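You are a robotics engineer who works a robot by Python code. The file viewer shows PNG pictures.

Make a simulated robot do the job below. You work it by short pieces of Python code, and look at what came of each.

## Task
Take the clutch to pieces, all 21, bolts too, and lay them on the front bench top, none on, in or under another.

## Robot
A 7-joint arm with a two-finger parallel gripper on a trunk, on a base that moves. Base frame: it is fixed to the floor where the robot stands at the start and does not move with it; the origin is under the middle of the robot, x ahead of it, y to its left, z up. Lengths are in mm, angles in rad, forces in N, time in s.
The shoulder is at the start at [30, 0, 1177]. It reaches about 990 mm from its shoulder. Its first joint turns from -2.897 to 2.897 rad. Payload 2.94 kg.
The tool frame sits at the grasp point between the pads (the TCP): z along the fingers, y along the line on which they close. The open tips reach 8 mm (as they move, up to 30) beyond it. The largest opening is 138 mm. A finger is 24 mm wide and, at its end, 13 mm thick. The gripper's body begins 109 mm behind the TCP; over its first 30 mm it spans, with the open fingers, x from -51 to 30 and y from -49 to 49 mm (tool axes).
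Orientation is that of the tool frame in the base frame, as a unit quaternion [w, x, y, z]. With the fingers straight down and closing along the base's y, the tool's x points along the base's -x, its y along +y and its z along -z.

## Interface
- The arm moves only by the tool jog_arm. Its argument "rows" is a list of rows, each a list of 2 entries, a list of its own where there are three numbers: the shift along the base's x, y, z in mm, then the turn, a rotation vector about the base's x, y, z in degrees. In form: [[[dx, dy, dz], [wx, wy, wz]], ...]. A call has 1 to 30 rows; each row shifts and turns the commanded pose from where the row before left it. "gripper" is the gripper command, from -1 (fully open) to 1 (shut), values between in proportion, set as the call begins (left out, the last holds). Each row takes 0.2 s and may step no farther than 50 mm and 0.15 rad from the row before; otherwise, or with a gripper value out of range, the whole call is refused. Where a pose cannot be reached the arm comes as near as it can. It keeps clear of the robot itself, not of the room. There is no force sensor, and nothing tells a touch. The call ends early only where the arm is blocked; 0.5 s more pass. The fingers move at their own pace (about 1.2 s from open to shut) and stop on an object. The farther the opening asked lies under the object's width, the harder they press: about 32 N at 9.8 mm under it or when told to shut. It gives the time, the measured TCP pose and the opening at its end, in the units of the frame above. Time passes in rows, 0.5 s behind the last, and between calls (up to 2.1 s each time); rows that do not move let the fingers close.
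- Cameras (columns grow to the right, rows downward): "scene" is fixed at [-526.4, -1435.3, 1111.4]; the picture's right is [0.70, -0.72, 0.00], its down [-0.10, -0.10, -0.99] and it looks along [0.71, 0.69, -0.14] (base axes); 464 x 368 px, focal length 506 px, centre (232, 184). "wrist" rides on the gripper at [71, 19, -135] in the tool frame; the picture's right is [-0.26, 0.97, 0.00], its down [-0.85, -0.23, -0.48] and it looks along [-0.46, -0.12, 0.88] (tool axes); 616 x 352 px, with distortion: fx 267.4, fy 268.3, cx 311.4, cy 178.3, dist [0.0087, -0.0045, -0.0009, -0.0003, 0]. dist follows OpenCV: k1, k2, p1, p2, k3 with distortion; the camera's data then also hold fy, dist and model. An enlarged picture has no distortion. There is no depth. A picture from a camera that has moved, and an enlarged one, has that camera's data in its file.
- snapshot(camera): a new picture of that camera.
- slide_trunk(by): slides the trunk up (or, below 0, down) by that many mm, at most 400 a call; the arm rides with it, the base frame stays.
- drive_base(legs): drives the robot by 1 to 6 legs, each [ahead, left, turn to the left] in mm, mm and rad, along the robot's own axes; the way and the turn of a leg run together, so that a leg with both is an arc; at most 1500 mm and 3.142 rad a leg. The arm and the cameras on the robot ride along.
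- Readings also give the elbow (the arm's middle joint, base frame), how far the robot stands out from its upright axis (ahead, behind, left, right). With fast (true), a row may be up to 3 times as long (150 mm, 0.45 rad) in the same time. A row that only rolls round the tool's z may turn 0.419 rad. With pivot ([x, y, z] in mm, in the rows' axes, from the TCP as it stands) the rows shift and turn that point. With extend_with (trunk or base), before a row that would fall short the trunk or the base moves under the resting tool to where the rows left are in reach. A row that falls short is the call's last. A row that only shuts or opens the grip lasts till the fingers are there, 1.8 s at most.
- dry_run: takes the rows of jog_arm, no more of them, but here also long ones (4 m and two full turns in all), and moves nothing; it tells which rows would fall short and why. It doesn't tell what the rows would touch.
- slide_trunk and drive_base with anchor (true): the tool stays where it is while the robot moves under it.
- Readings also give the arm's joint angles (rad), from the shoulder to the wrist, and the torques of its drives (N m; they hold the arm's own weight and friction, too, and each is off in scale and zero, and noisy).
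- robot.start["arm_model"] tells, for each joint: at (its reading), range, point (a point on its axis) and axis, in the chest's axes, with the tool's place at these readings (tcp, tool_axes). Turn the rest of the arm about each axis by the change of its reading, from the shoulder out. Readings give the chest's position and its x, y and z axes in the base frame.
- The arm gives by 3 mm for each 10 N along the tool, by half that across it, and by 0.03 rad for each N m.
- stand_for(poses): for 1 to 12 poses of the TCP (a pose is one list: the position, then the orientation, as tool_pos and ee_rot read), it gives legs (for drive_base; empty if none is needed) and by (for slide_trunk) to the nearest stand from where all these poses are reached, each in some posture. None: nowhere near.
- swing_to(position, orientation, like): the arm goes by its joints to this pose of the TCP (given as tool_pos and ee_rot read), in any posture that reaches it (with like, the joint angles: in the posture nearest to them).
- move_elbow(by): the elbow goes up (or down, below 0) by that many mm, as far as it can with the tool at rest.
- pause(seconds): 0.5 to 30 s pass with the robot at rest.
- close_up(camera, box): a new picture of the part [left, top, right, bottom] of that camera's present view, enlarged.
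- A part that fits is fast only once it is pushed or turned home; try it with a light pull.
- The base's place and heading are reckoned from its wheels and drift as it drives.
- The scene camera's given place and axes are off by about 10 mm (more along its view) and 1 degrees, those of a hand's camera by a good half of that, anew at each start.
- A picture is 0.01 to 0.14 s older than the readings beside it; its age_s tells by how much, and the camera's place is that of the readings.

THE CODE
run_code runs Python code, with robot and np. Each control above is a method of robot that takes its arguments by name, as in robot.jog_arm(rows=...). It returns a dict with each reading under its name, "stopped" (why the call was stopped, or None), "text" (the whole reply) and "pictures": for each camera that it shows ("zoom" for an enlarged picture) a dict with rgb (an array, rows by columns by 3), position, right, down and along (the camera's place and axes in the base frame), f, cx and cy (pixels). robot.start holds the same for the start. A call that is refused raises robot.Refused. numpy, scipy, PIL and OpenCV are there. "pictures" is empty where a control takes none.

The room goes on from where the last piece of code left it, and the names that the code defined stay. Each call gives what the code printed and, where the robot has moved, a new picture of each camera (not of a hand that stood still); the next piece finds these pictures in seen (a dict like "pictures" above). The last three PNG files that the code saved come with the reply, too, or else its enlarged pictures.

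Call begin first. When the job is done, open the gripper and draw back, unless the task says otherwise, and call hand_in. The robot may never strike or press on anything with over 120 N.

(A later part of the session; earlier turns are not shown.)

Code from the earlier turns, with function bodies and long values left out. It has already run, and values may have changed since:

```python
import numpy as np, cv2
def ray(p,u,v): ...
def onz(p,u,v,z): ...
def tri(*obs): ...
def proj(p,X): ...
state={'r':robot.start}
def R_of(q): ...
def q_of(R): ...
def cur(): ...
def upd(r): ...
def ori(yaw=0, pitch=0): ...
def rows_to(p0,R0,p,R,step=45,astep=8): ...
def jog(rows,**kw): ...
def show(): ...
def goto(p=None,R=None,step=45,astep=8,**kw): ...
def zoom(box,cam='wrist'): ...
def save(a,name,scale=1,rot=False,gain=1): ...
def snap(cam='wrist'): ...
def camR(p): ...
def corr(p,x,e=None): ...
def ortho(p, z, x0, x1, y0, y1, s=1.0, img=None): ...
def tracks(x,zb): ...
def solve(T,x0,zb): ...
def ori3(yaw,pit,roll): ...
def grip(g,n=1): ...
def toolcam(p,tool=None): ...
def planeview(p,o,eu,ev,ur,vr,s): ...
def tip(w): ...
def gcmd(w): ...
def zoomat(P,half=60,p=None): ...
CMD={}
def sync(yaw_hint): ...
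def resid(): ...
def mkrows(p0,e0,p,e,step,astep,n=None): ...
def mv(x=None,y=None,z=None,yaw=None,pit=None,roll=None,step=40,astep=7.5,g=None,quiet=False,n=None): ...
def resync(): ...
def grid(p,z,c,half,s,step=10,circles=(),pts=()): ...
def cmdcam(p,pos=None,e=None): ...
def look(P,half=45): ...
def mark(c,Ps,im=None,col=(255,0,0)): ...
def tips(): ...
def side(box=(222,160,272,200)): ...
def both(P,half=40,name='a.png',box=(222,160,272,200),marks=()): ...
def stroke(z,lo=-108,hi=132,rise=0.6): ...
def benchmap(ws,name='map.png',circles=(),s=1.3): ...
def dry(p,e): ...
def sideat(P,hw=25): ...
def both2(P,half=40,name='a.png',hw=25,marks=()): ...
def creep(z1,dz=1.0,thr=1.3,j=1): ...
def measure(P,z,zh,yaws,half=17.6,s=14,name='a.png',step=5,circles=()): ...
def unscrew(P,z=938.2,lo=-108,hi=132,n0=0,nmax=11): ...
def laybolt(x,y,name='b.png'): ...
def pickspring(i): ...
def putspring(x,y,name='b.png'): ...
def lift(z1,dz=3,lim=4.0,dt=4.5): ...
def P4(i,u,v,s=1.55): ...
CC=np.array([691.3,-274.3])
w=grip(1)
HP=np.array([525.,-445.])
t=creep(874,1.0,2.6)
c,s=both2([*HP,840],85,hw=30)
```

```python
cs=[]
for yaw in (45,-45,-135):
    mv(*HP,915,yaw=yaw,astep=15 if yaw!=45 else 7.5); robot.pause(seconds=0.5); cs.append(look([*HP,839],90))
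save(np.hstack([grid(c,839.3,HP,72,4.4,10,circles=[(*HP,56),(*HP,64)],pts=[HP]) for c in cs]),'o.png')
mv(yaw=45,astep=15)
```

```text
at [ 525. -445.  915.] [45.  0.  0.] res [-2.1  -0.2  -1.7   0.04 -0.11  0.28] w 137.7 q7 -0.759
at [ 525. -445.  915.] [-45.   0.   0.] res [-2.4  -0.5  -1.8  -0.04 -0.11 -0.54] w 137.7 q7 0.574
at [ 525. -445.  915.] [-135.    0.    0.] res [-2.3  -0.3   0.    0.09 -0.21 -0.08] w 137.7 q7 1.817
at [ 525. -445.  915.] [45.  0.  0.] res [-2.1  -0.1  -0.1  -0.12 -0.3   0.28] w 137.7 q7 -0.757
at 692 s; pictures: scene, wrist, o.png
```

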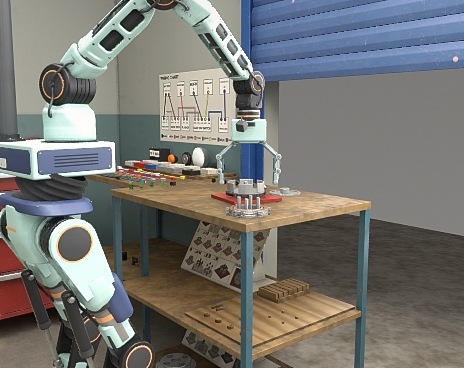

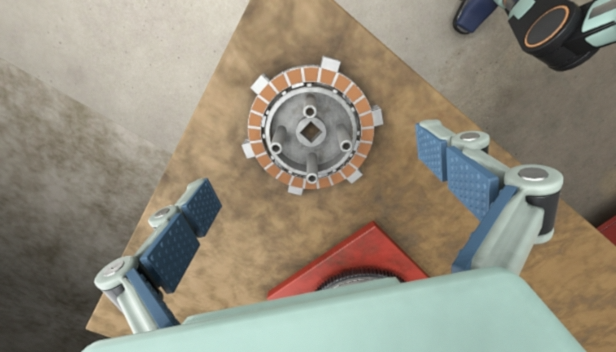

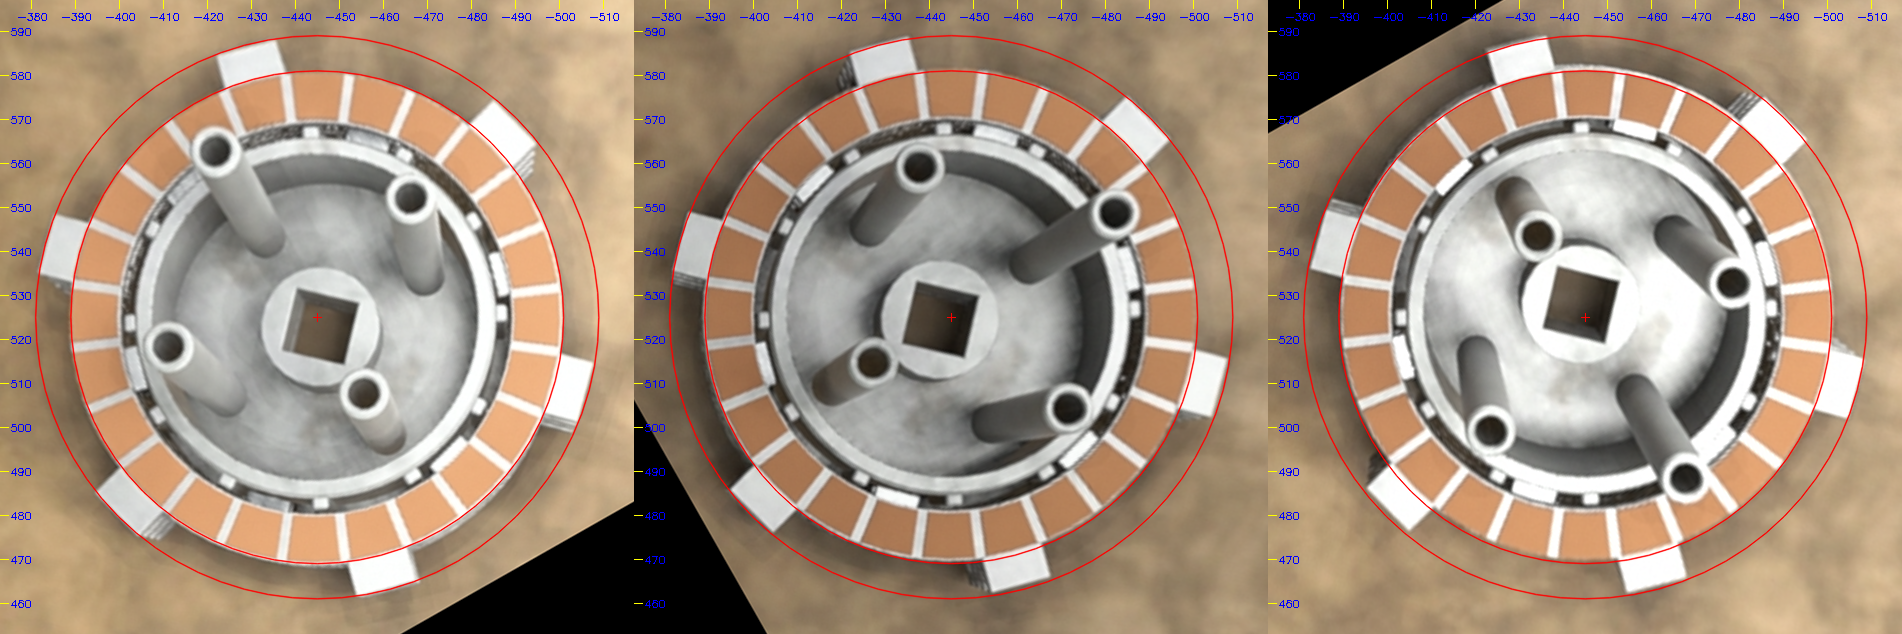

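```python
HP=np.array([525.2,-445.])
def edges(name='s.png',z=838,r=60,hw=9,extra=None):
    a=np.radians(134.5); ims=[]
    for sg in (1,-1):
        P=[HP[0]+sg*r*np.cos(a),HP[1]+sg*r*np.sin(a),z]
        ims.append(sideat(P,hw)['rgb'])
    im=np.hstack(ims); save(im,name,1.8); return im
mv(*HP,880,yaw=44.5,g=gcmd(134)); mv(z=858,step=10); mv(z=851,step=4); grip(gcmd(131))
print(state['r']['width'],resid())
e0=edges()
c,s=both2([*HP,840],100,hw=32)
```

```text
at [ 525.2 -445.   880. ] [44.5  0.   0. ] res [ 0.3   1.5  -1.2   0.    0.    0.27] w 133.6 q7 -0.712
at [ 525.2 -445.   858. ] [44.5  0.   0. ] res [-0.7   0.6   0.    0.    0.    0.06] w 133.6 q7 -0.693
at [ 525.2 -445.   851. ] [44.5  0.   0. ] res [-1.5   0.2  -1.2   0.    0.    0.06] w 133.6 q7 -0.686
130.6 [-1.5   0.3  -1.2   0.    0.    0.06]
at 695 s; pictures: scene, wrist, s.png, a.png
```

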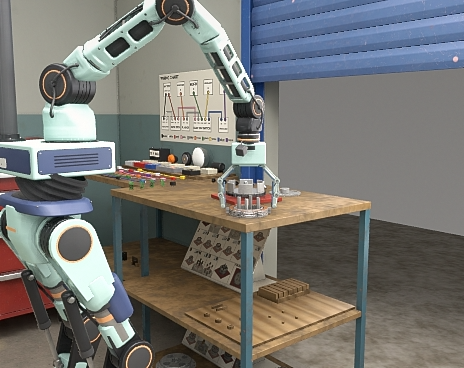

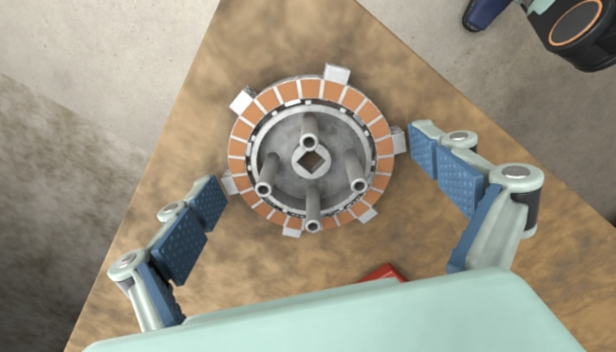

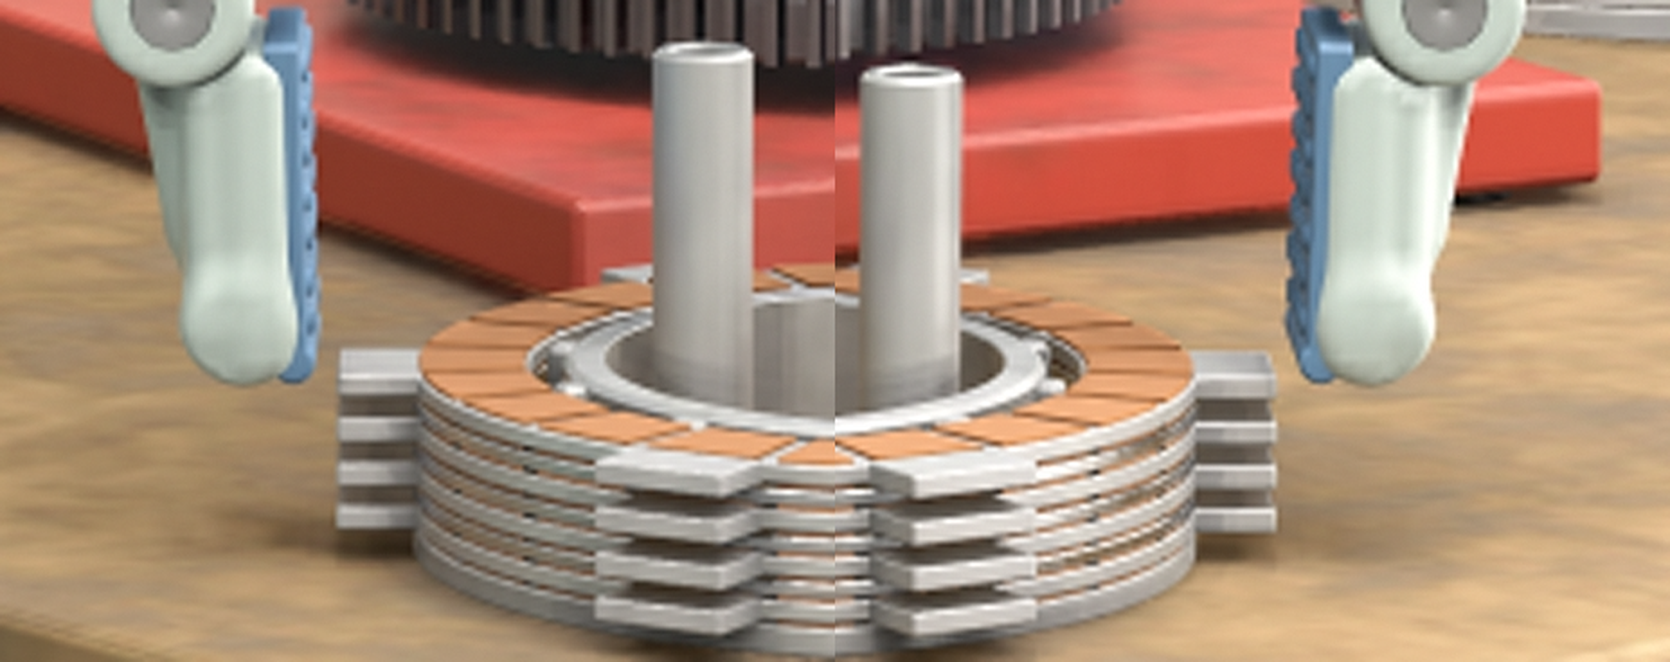

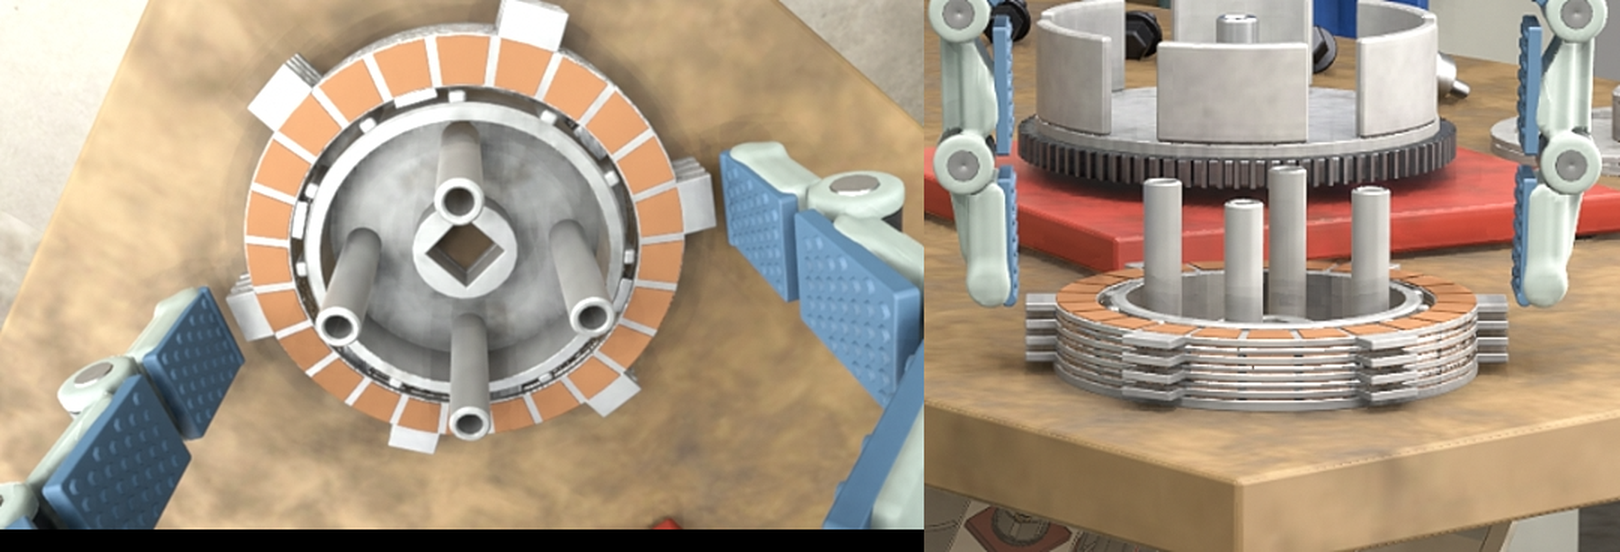

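```python
mv(z=849.8)
w=grip(gcmd(115));print(w,resid())
e0=edges()
mv(z=856,step=3)
e1=edges(); save(np.vstack([e0,e1]),'s.png',1.6)
```

```text
at [ 525.2 -445.   849.8] [44.5  0.   0. ] res [-0.9   0.   -1.    0.04 -0.11  0.06] w 130.6 q7 -0.686
126.8 [-0.8   0.   -0.8  -0.02 -0.26  0.06]
at [ 525.2 -445.   856. ] [44.5  0.   0. ] res [-2.1  -1.2  -0.4   0.    0.    0.06] w 126.8 q7 -0.695
at 697 s; pictures: scene, wrist, s.png
```

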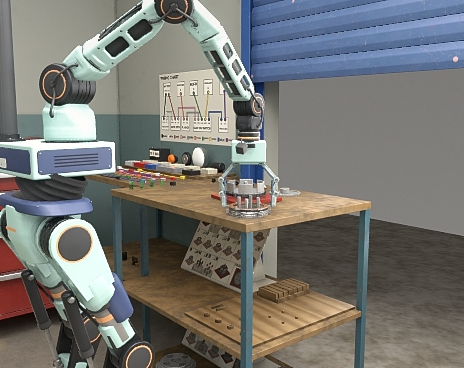

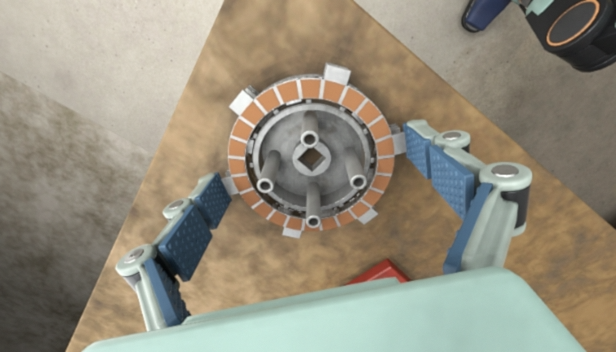

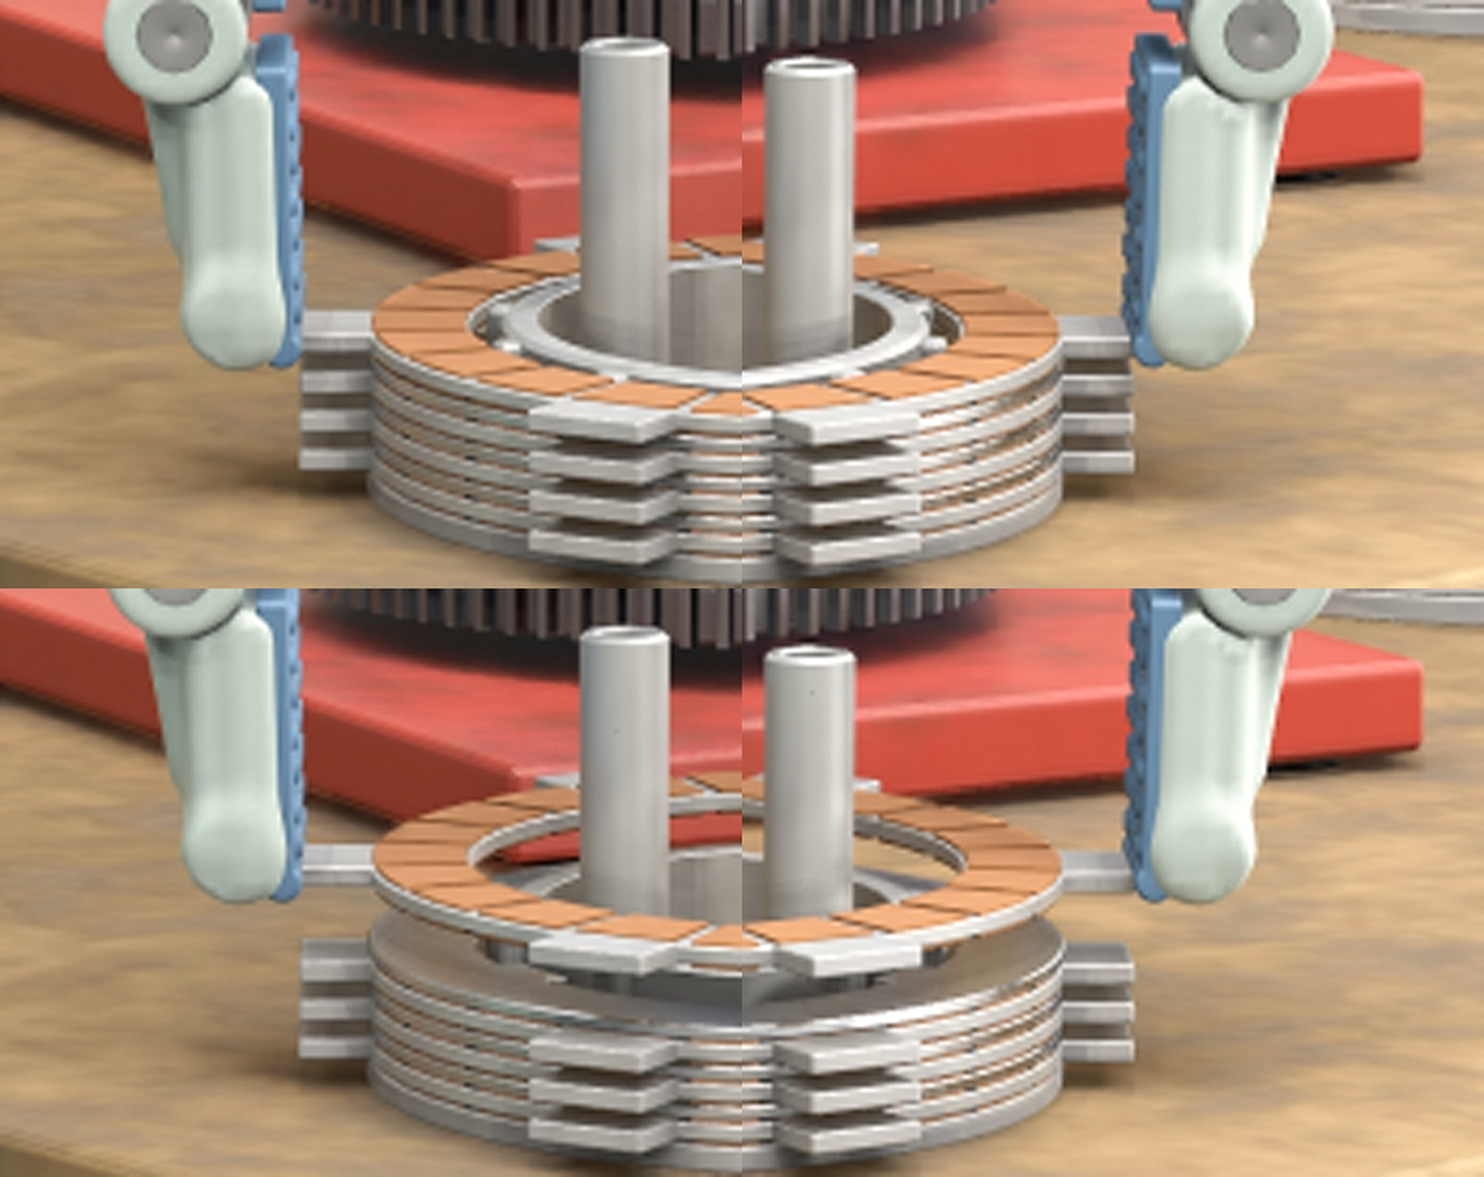

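```python
def carry(x,y,yaw,ztouch,wopen,name='b.png',via=None):
    mv(z=900,step=8,quiet=True); mv(z=945,step=15,quiet=True)
    if via is not None: mv(*via,step=25,quiet=True)
    mv(x,y,945,yaw=yaw,step=25,quiet=True); w=state['r']['width']; print('w',w)
    mv(z=ztouch+20,step=20,quiet=True); mv(z=ztouch+3.5,step=6,quiet=True)
    t=creep(ztouch-1.5,1.0,1.2)
    if t: mv(z=CMD['p'][2]+1,quiet=True)
    grip(gcmd(wopen)); mv(z=ztouch+15,step=8,quiet=True); mv(z=925,step=30,quiet=True)
    both2([x,y,822],90,name,hw=32); mv(z=950,quiet=True)
carry(708,62,30,833.4,135)
```

```text
w 126.8
835.9 835.6 -21.15 -5.11 -0.03
834.9 834.9 -21.23 -5.26 -0.03
833.9 834.9 -20.48 -5.59 0.16
832.9 834.8 -19.69 -5.24 0.09
touch
at 713 s; pictures: scene, wrist, b.png
```

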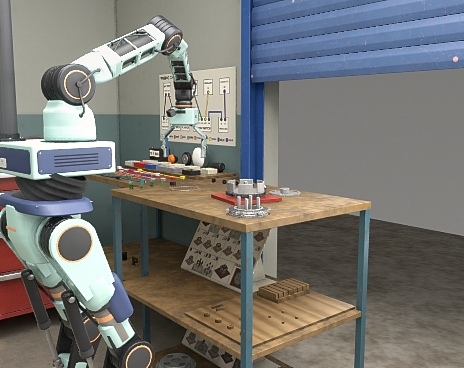

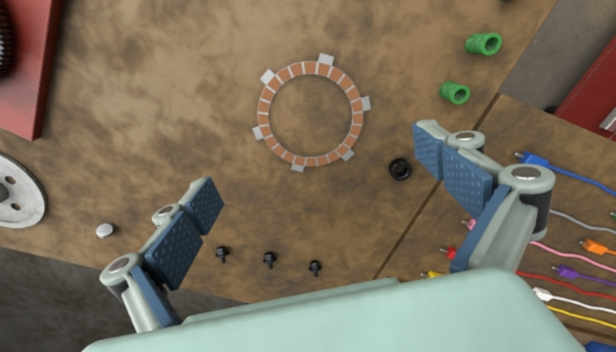

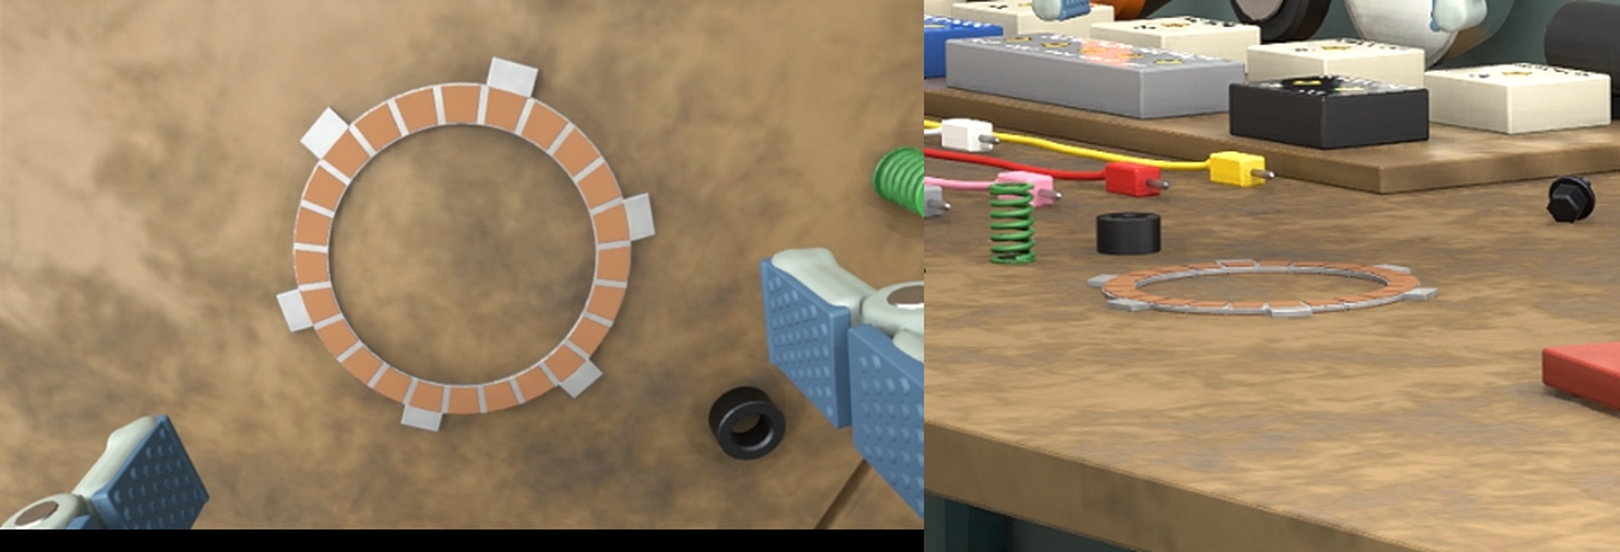

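```python
mv(*HP,950,yaw=44.5,step=40,g=gcmd(122)); mv(z=880); mv(z=862,step=9); grip(gcmd(116)); mv(z=856,step=3)
mv(z=855)
print(state['r']['width'],resid())
e0=edges(z=836)
c=look([*HP,836],100); save(grid(c,836.3,HP,72,5,10,circles=[(*HP,56)],pts=[HP]),'o.png')
```

```text
at [ 525.2 -445.   950. ] [44.5  0.   0. ] res [-3.4   1.9  -0.3   0.26 -0.02 -0.09] w 122.0 q7 -0.791
at [ 525.2 -445.   880. ] [44.5  0.   0. ] res [-1.6   1.1  -0.4   0.11  0.04 -0.09] w 122.0 q7 -0.709
at [ 525.2 -445.   862. ] [44.5  0.   0. ] res [-1.7  -1.9   0.5   0.11  0.04 -0.09] w 122.0 q7 -0.695
at [ 525.2 -445.   856. ] [44.5  0.   0. ] res [-2.9  -1.9  -0.1   0.11  0.04 -0.09] w 116.0 q7 -0.689
at [ 525.2 -445.   855. ] [44.5  0.   0. ] res [-2.1  -2.4  -0.9   0.11  0.04 -0.09] w 116.0 q7 -0.688
116.0 [-2.1  -2.4  -0.9   0.11  0.04 -0.09]
at 720 s; pictures: scene, wrist, s.png, o.png
```

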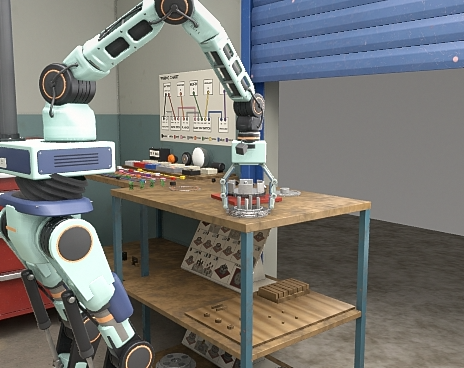

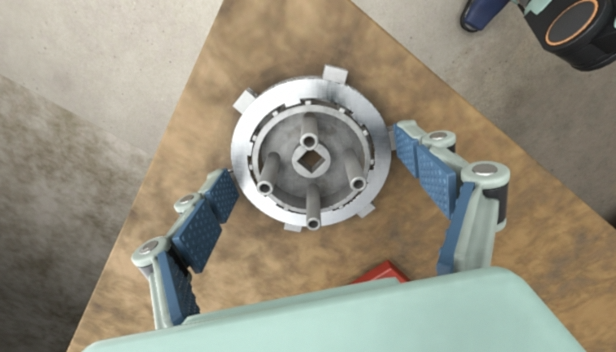

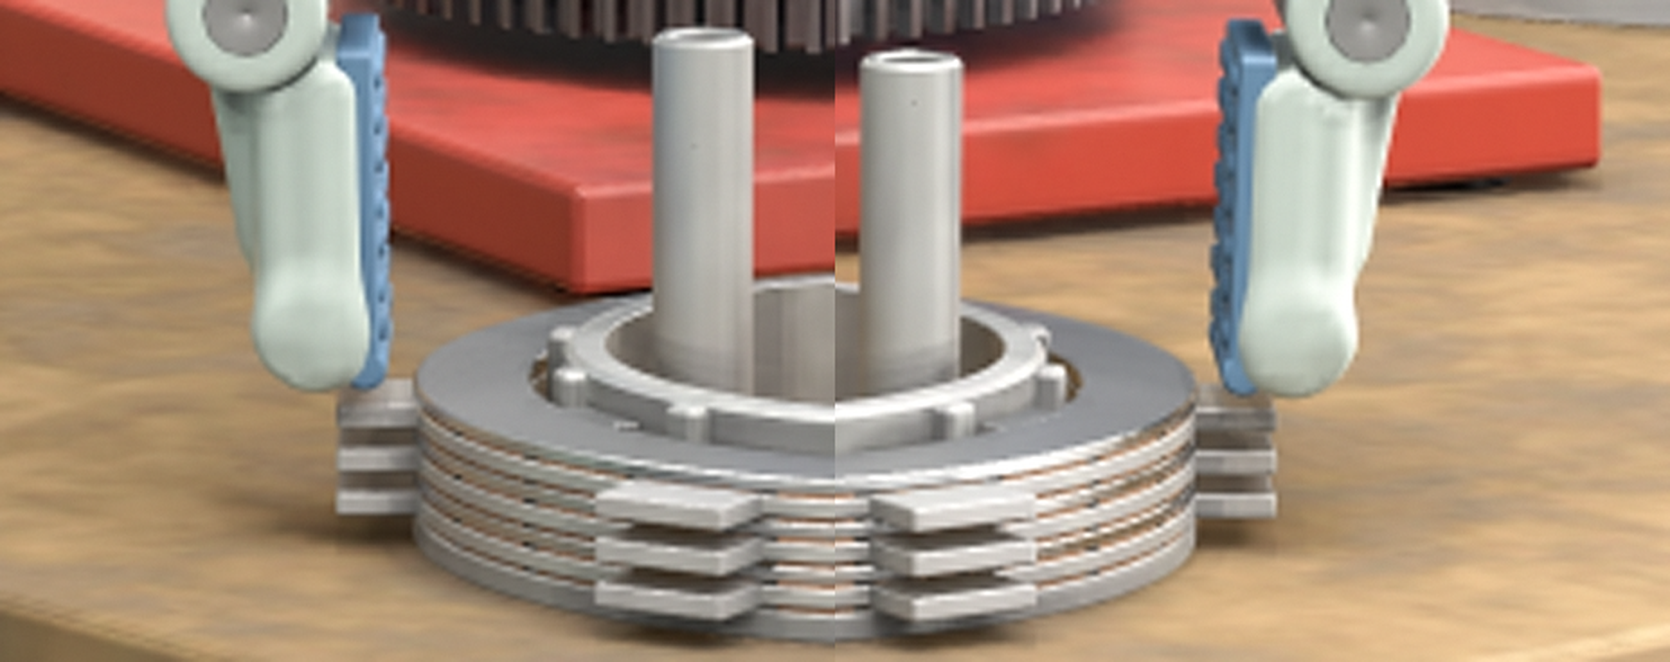

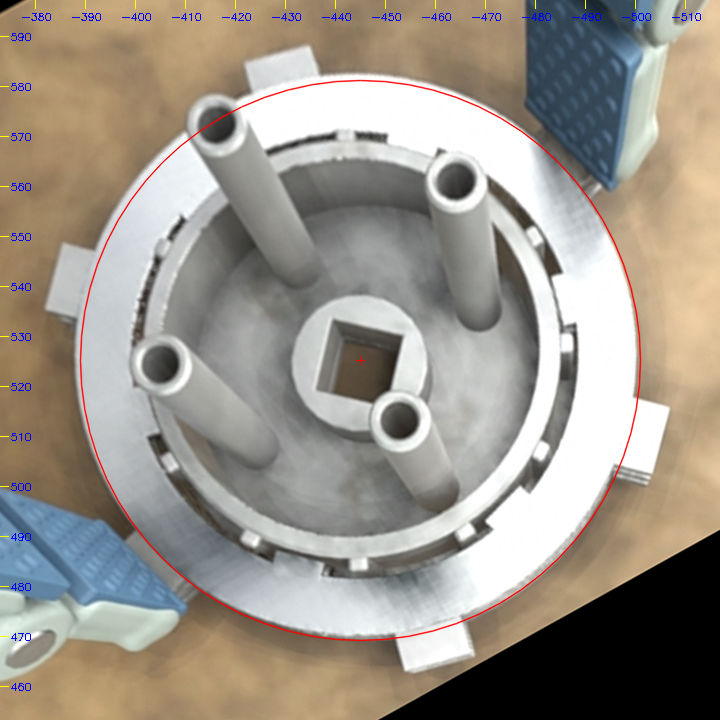

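```python
mv(525.6,-444.6)
w=grip(gcmd(100));print(w,resid())
e0=edges(z=836)
mv(z=858,step=1.5);mv(z=862,step=2); print(state['r']['width'])
e1=edges(z=836); save(np.vstack([e0,e1]),'s.png',1.6)
```

```text
at [ 525.6 -444.6  855. ] [44.5  0.   0. ] res [-0.6  -1.5  -0.5   0.11  0.04 -0.09] w 116.0 q7 -0.686
100.5 [-1.4   0.3   4.    0.11  0.04 -0.09]
at [ 525.6 -444.6  858. ] [44.5  0.   0. ] res [-1.4   0.3   1.4   0.    0.   -0.09] w 99.9 q7 -0.689
at [ 525.6 -444.6  862. ] [44.5  0.   0. ] res [-2.6   0.3   0.9   0.26 -0.02 -0.09] w 99.9 q7 -0.695
99.9
at 722 s; pictures: scene, wrist, s.png
```

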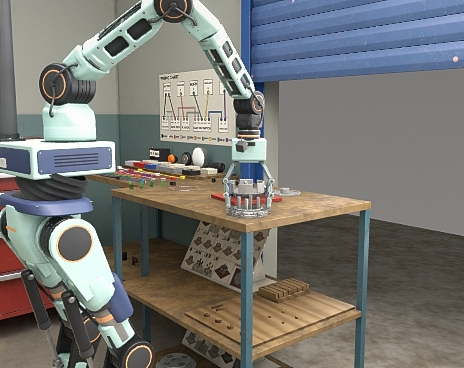

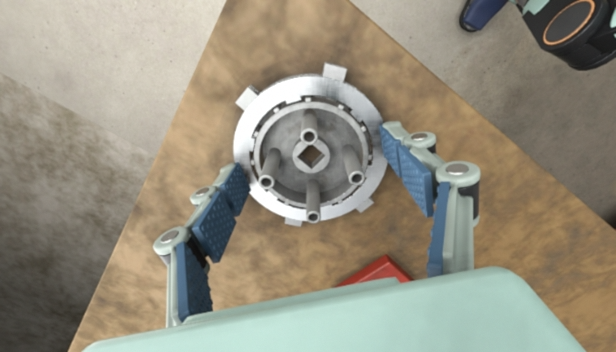

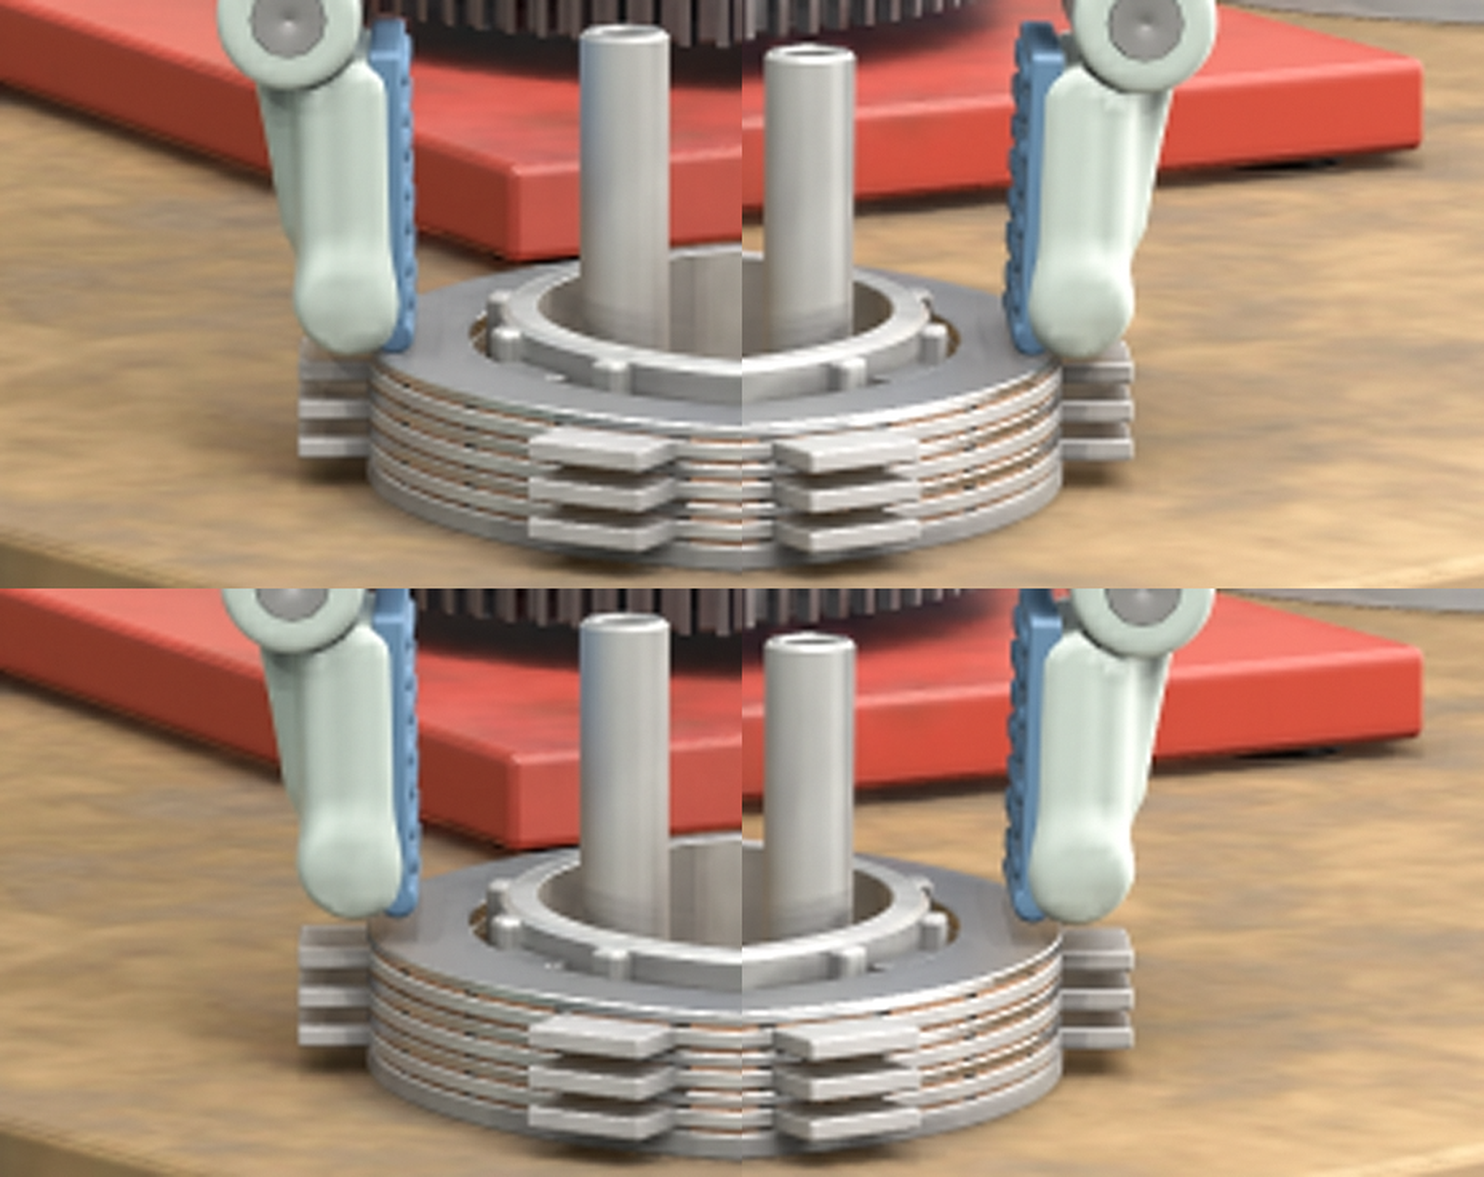

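```python
grip(gcmd(117)); mv(z=857,step=3); mv(z=854)
ea=edges(z=836)
w=grip(gcmd(108.5));print(w,resid())
e0=edges(z=836)
mv(z=857,step=1.5);mv(z=861,step=2); print(state['r']['width'])
e1=edges(z=836); save(np.vstack([ea[100:],e0[100:],e1[100:]]),'s.png',1.6)
```

```text
at [ 525.6 -444.6  857. ] [44.5  0.   0. ] res [-2.2  -0.9  -0.8   0.11  0.04 -0.09] w 116.8 q7 -0.689
at [ 525.6 -444.6  854. ] [44.5  0.   0. ] res [-1.8  -1.3  -1.5   0.11  0.04 -0.09] w 116.8 q7 -0.688
106.8 [-0.6  -1.8   2.5   0.21  0.09  0.06]
at [ 525.6 -444.6  857. ] [44.5  0.   0. ] res [-0.5  -1.9   0.    0.21  0.09  0.06] w 106.0 q7 -0.695
at [ 525.6 -444.6  861. ] [44.5  0.   0. ] res [-1.6  -0.8   0.2   0.21  0.09  0.06] w 108.1 q7 -0.696
108.1
at 727 s; pictures: scene, wrist, s.png
```

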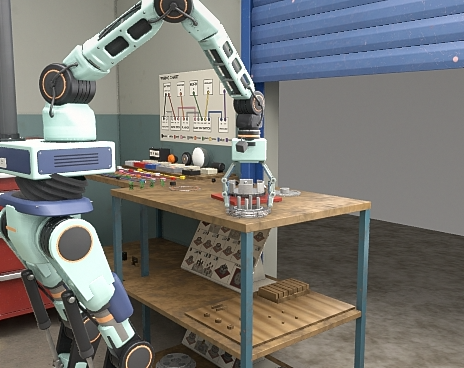

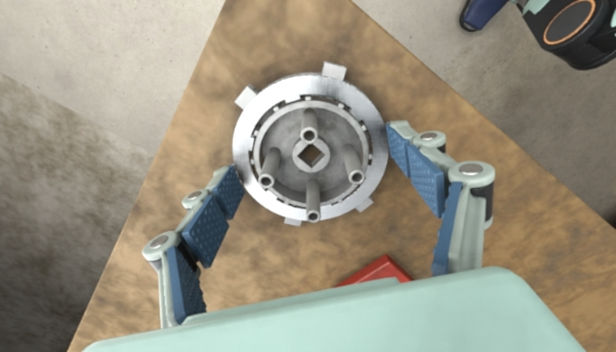

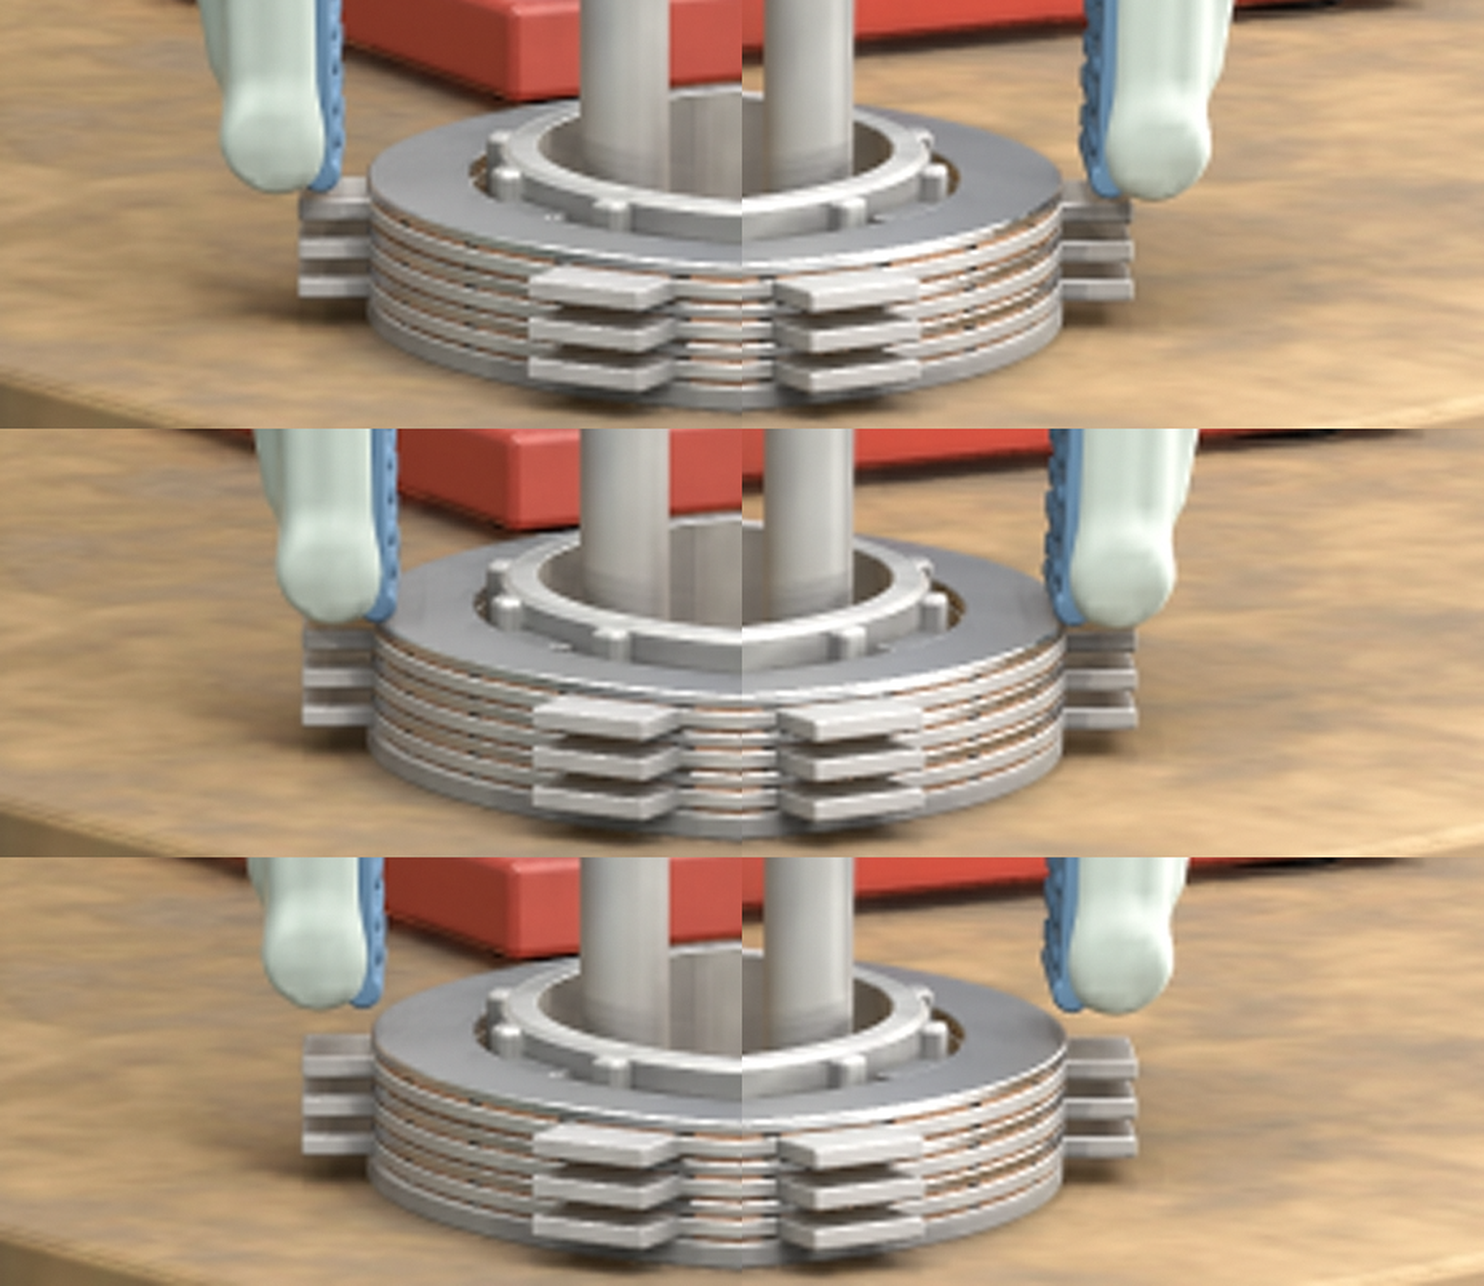

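```python
def trysteel(z,yaw=14.5,wc=108,zup=7):
    grip(gcmd(119)); mv(z=z+8,quiet=True); mv(yaw=yaw,quiet=True); mv(z=z+2,step=3,quiet=True); mv(z=z,step=1,quiet=True)
    r0=resid()
    w=grip(gcmd(wc)); robot.pause(seconds=0.5); r1=resid()
    e0=edges(z=z-19)
    mv(z=z+zup,step=1.5,quiet=True); w2=state['r']['width']
    e1=edges(z=z-19); save(np.vstack([e0[60:],e1[60:]]),'s.png',1.6)
    print(z,'w',w,w2,r0[:3],r1[:3]); return w2
for z in (853.2,852.7,852.2):
    w=trysteel(z)
    if w>109.8: break
```

```text
853.2 w 112.2 108.1 [-1.1 -0.2  0.4] [-1.1 -0.2  0.5]
852.7 w 111.9 111.9 [-1.4 -0.2 -0.8] [-1.4 -0.2 -0.5]
at 738 s; pictures: scene, wrist, s.png
```

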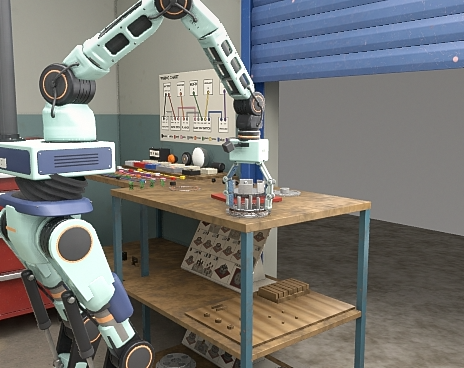

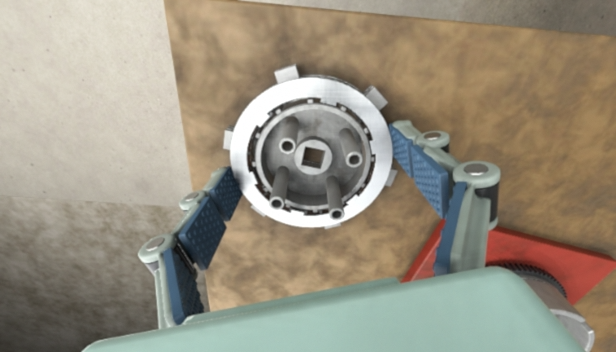

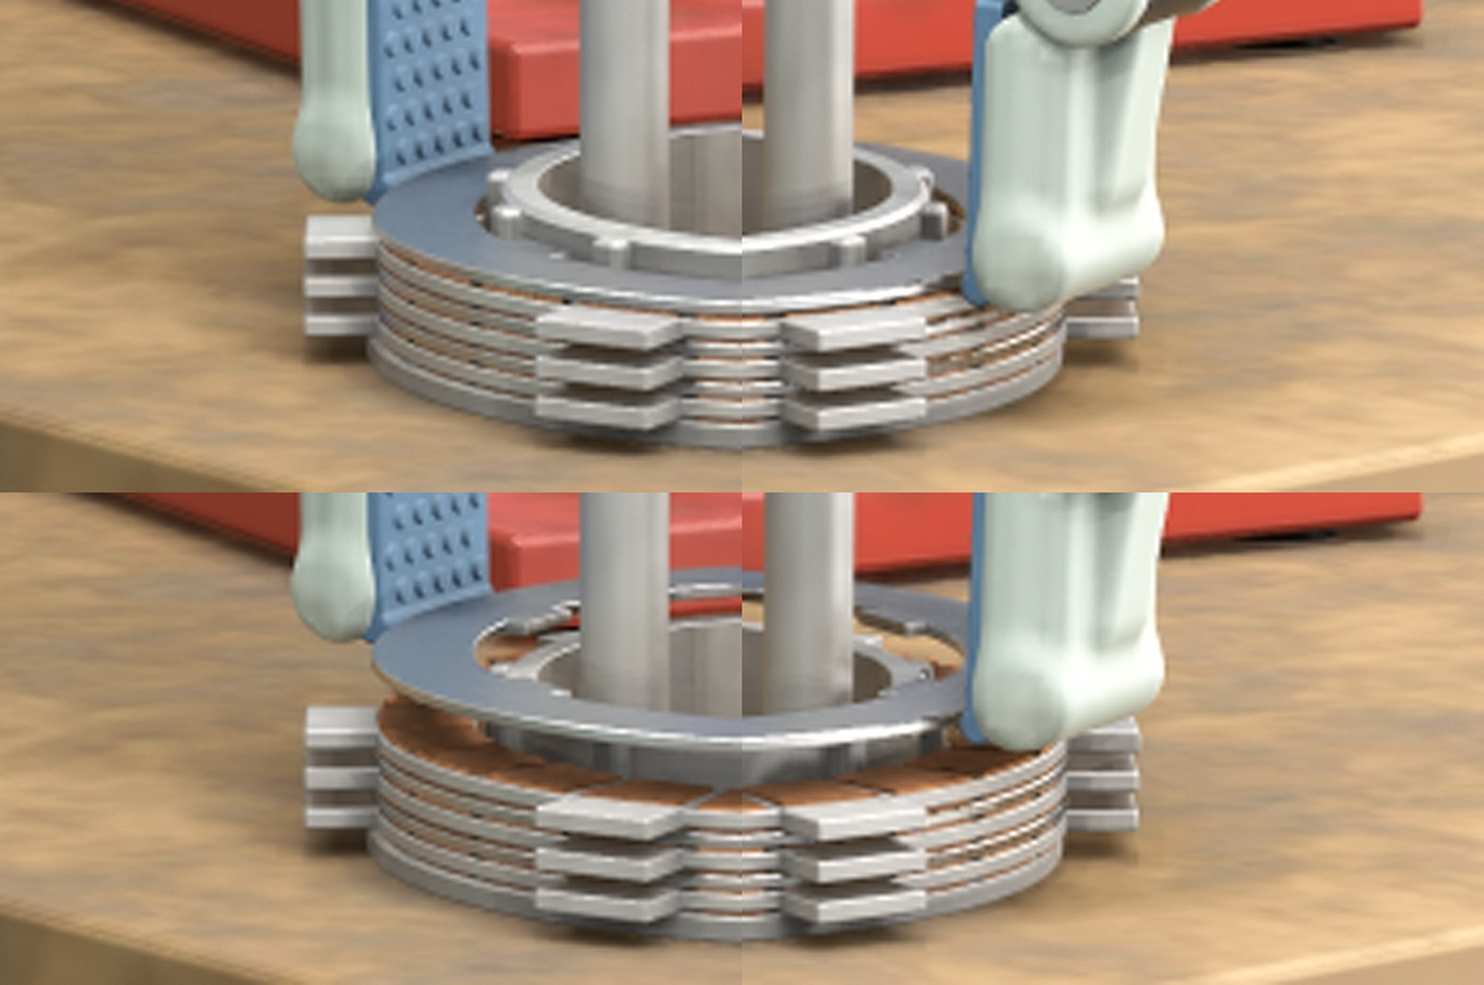

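```python
print(dry((782,-468,839),(14.5,0,0)))
def carrylow(x,y,yaw,ztouch=839.0,wopen=122,name='b.png',zc=902,via=()):
    mv(z=zc,step=4,quiet=True); print('w',state['r']['width']); assert state['r']['width']>109.8
    for v in via: mv(*v,step=12,quiet=True)
    mv(x,y,zc,yaw=yaw,step=12,astep=4,quiet=True); print('w',state['r']['width'])
    mv(z=ztouch+12,step=8,quiet=True); mv(z=ztouch+3.5,step=4,quiet=True); print('w',state['r']['width'])
    t=creep(ztouch-1.5,1.0,1.2)
    if t: mv(z=CMD['p'][2]+1,quiet=True)
    grip(gcmd(wopen)); mv(z=ztouch+15,step=8,quiet=True); mv(z=925,step=30,quiet=True)
    both2([x,y,822],90,name,hw=32); mv(z=950,quiet=True)
carrylow(782,-468,14.5)
```

```text
would fall short: row 20 (row 20: the arm is stretched; short by 5.0 mm and 0.0 rad; no clear posture reaches the last pose from here; it does with the base 100.0 mm ahead and 0.0 to the left; it does with the tool turned by [-0.14, -0.227, 0.0] rad about the base axes; with extend_with the robot looks for a place from which the rows are in reach)
w 111.9
w 111.9
t: 747.6
tool_pos: [775.6, -469.3, 847.9]
ee_rot: [0.001, -0.127, 0.992, -0.001]
width: 111.9
joint angles: [0.522, 1.525, 0.637, 0.293, -0.651, 1.377, -0.595]
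joint torques: [0.21, -24.01, 1.92, -7.16, 0.1, 0.08, -0.06]
elbow: [451.5, -330.5, 1155.5]
out of reach, approached as far as the arm can: row 2 (row 2: the arm is stretched; short by 4.0 mm and 0.0 rad)
joints allow a turn about the tool's z of: [3.665, -2.443]
trunk travel left (down, up): [-397.0, 57.0]
robot x, y, heading: [96.9, -165.3, 0.0]
stands out: [728.0, 283.0, 283.0, 379.0]
chest position: [100.4, -171.2, 1171.4]
chest axes: [[1.0, 0.0034, 0.0], [-0.0034, 1.0, 0.0], [0.0, 0.0, 1.0]]
Traceback (most recent call last):
  File "code72", line 12, in <module>
    carrylow(782,-468,14.5)
    ~~~~~~~~^^^^^^^^^^^^^^^
  File "code72", line 7, in carrylow
    mv(z=ztouch+12,step=8,quiet=True); mv(z=ztouch+3.5,step=4,quiet=True); print('w',state['r']['width'])
                                       ~~^^^^^^^^^^^^^^^^^^^^^^^^^^^^^^^^
  File "code18", line 28, in mv
    print(r['text']); raise RuntimeError('move fell short')
                      ^^^^^^^^^^^^^^^^^^^^^^^^^^^^^^^^^^^^^
RuntimeError: move fell short
at 748 s; pictures: scene, wrist
```

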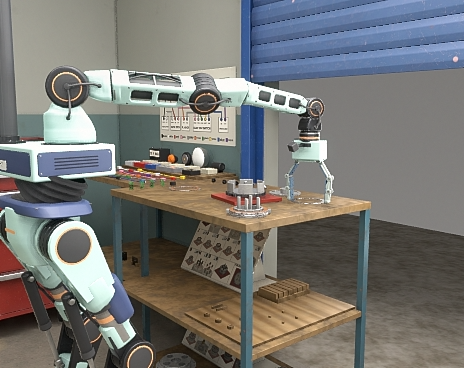

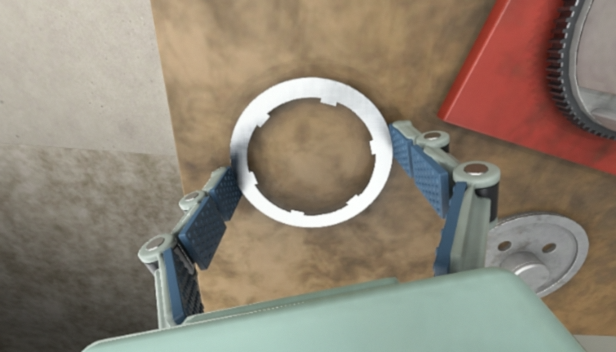

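```python
r=upd(robot.jog_arm(rows=[[[-4,3,2],[0,0,0]],[[-4,3,2],[0,0,0]]]));print(r['text'])
sync(14.5); print(CMD)
```

```text
t: 748.4
tool_pos: [768.2, -461.8, 850.1]
ee_rot: [0.001, -0.127, 0.992, -0.002]
width: 111.9
joint angles: [0.59, 1.421, 0.63, 0.545, -0.656, 1.276, -0.515]
joint torques: [0.68, -24.25, 3.53, -7.04, 0.13, 0.06, -0.03]
elbow: [441.9, -352.1, 1197.2]
joints allow a turn about the tool's z of: [3.665, -2.443]
trunk travel left (down, up): [-391.0, 62.0]
robot x, y, heading: [96.9, -165.3, 0.0]
stands out: [720.0, 283.0, 283.0, 372.0]
chest position: [100.3, -171.2, 1171.5]
chest axes: [[1.0, 0.0034, 0.0001], [-0.0034, 1.0, -0.0001], [-0.0001, 0.0001, 1.0]]
{'p': array([ 768.2, -461.8,  850.1]), 'e': array([14.59, -0.08, -0.24])}
at 748 s; pictures: scene, wrist
```

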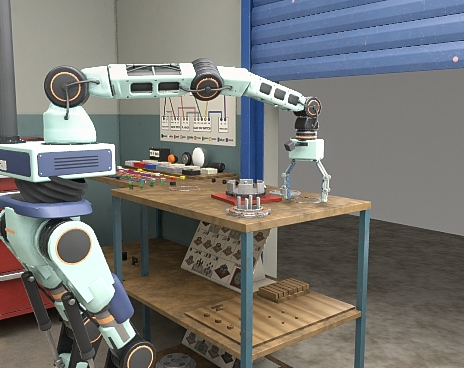

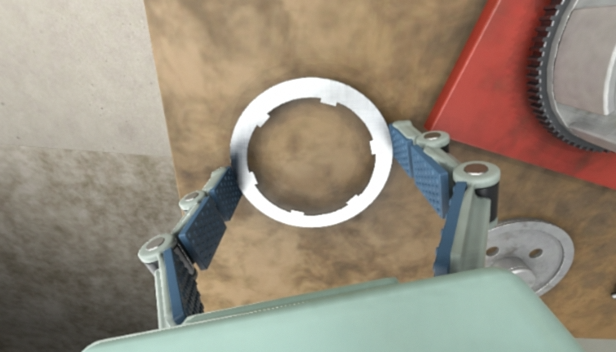

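```python
mv(z=862,step=6,pit=0,roll=0); mv(yaw=-25,astep=5); mv(z=850,step=6); mv(z=843,step=4)
t=creep(836.5,1.0,1.2)
if t: mv(z=CMD['p'][2]+1)
grip(gcmd(121)); mv(z=855,step=8); mv(740,-462,925,step=30)
both2([768,-462,822],90,hw=32); mv(z=950)
```

```text
at [ 768.2 -461.8  862. ] [14.59  0.    0.  ] res [-2.4  -0.8  -0.1  -0.1  -0.13 -0.  ] w 111.9 q7 -0.511
at [ 768.2 -461.8  862. ] [-25.   0.   0.] res [-0.5   0.3   1.4   0.    0.   -0.07] w 111.9 q7 0.155
at [ 768.2 -461.8  850. ] [-25.   0.   0.] res [-1.6   0.6   1.   -0.11  0.02 -0.07] w 111.9 q7 0.148
at [ 768.2 -461.8  843. ] [-25.   0.   0.] res [-0.1  -0.6   1.1  -0.11  0.02 -0.07] w 111.9 q7 0.148
842.0 842.3 -24.14 -7.25 -0.05
841.0 842.4 -24.81 -7.05 0.02
840.0 841.3 -24.38 -7.44 -0.02
839.0 839.7 -24.51 -7.44 -0.07
838.0 839.6 -23.1 -7.37 -0.13
touch
at [ 768.2 -461.8  839. ] [-25.   0.   0.] res [-1.2  -0.6   0.7  -0.11  0.02 -0.07] w 111.9 q7 0.145
at [ 768.2 -461.8  855. ] [-25.   0.   0.] res [-2.3  -0.9   1.7  -0.11  0.02 -0.07] w 121.2 q7 0.152
at [ 740. -462.  925.] [-25.   0.   0.] res [-1.8  -0.3   1.8  -0.14 -0.09 -0.07] w 121.2 q7 0.216
at [ 740. -462.  950.] [-25.   0.   0.] res [-2.6   0.1   0.6   0.    0.   -0.07] w 121.2 q7 0.206
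at 758 s; pictures: scene, wrist, a.png
```

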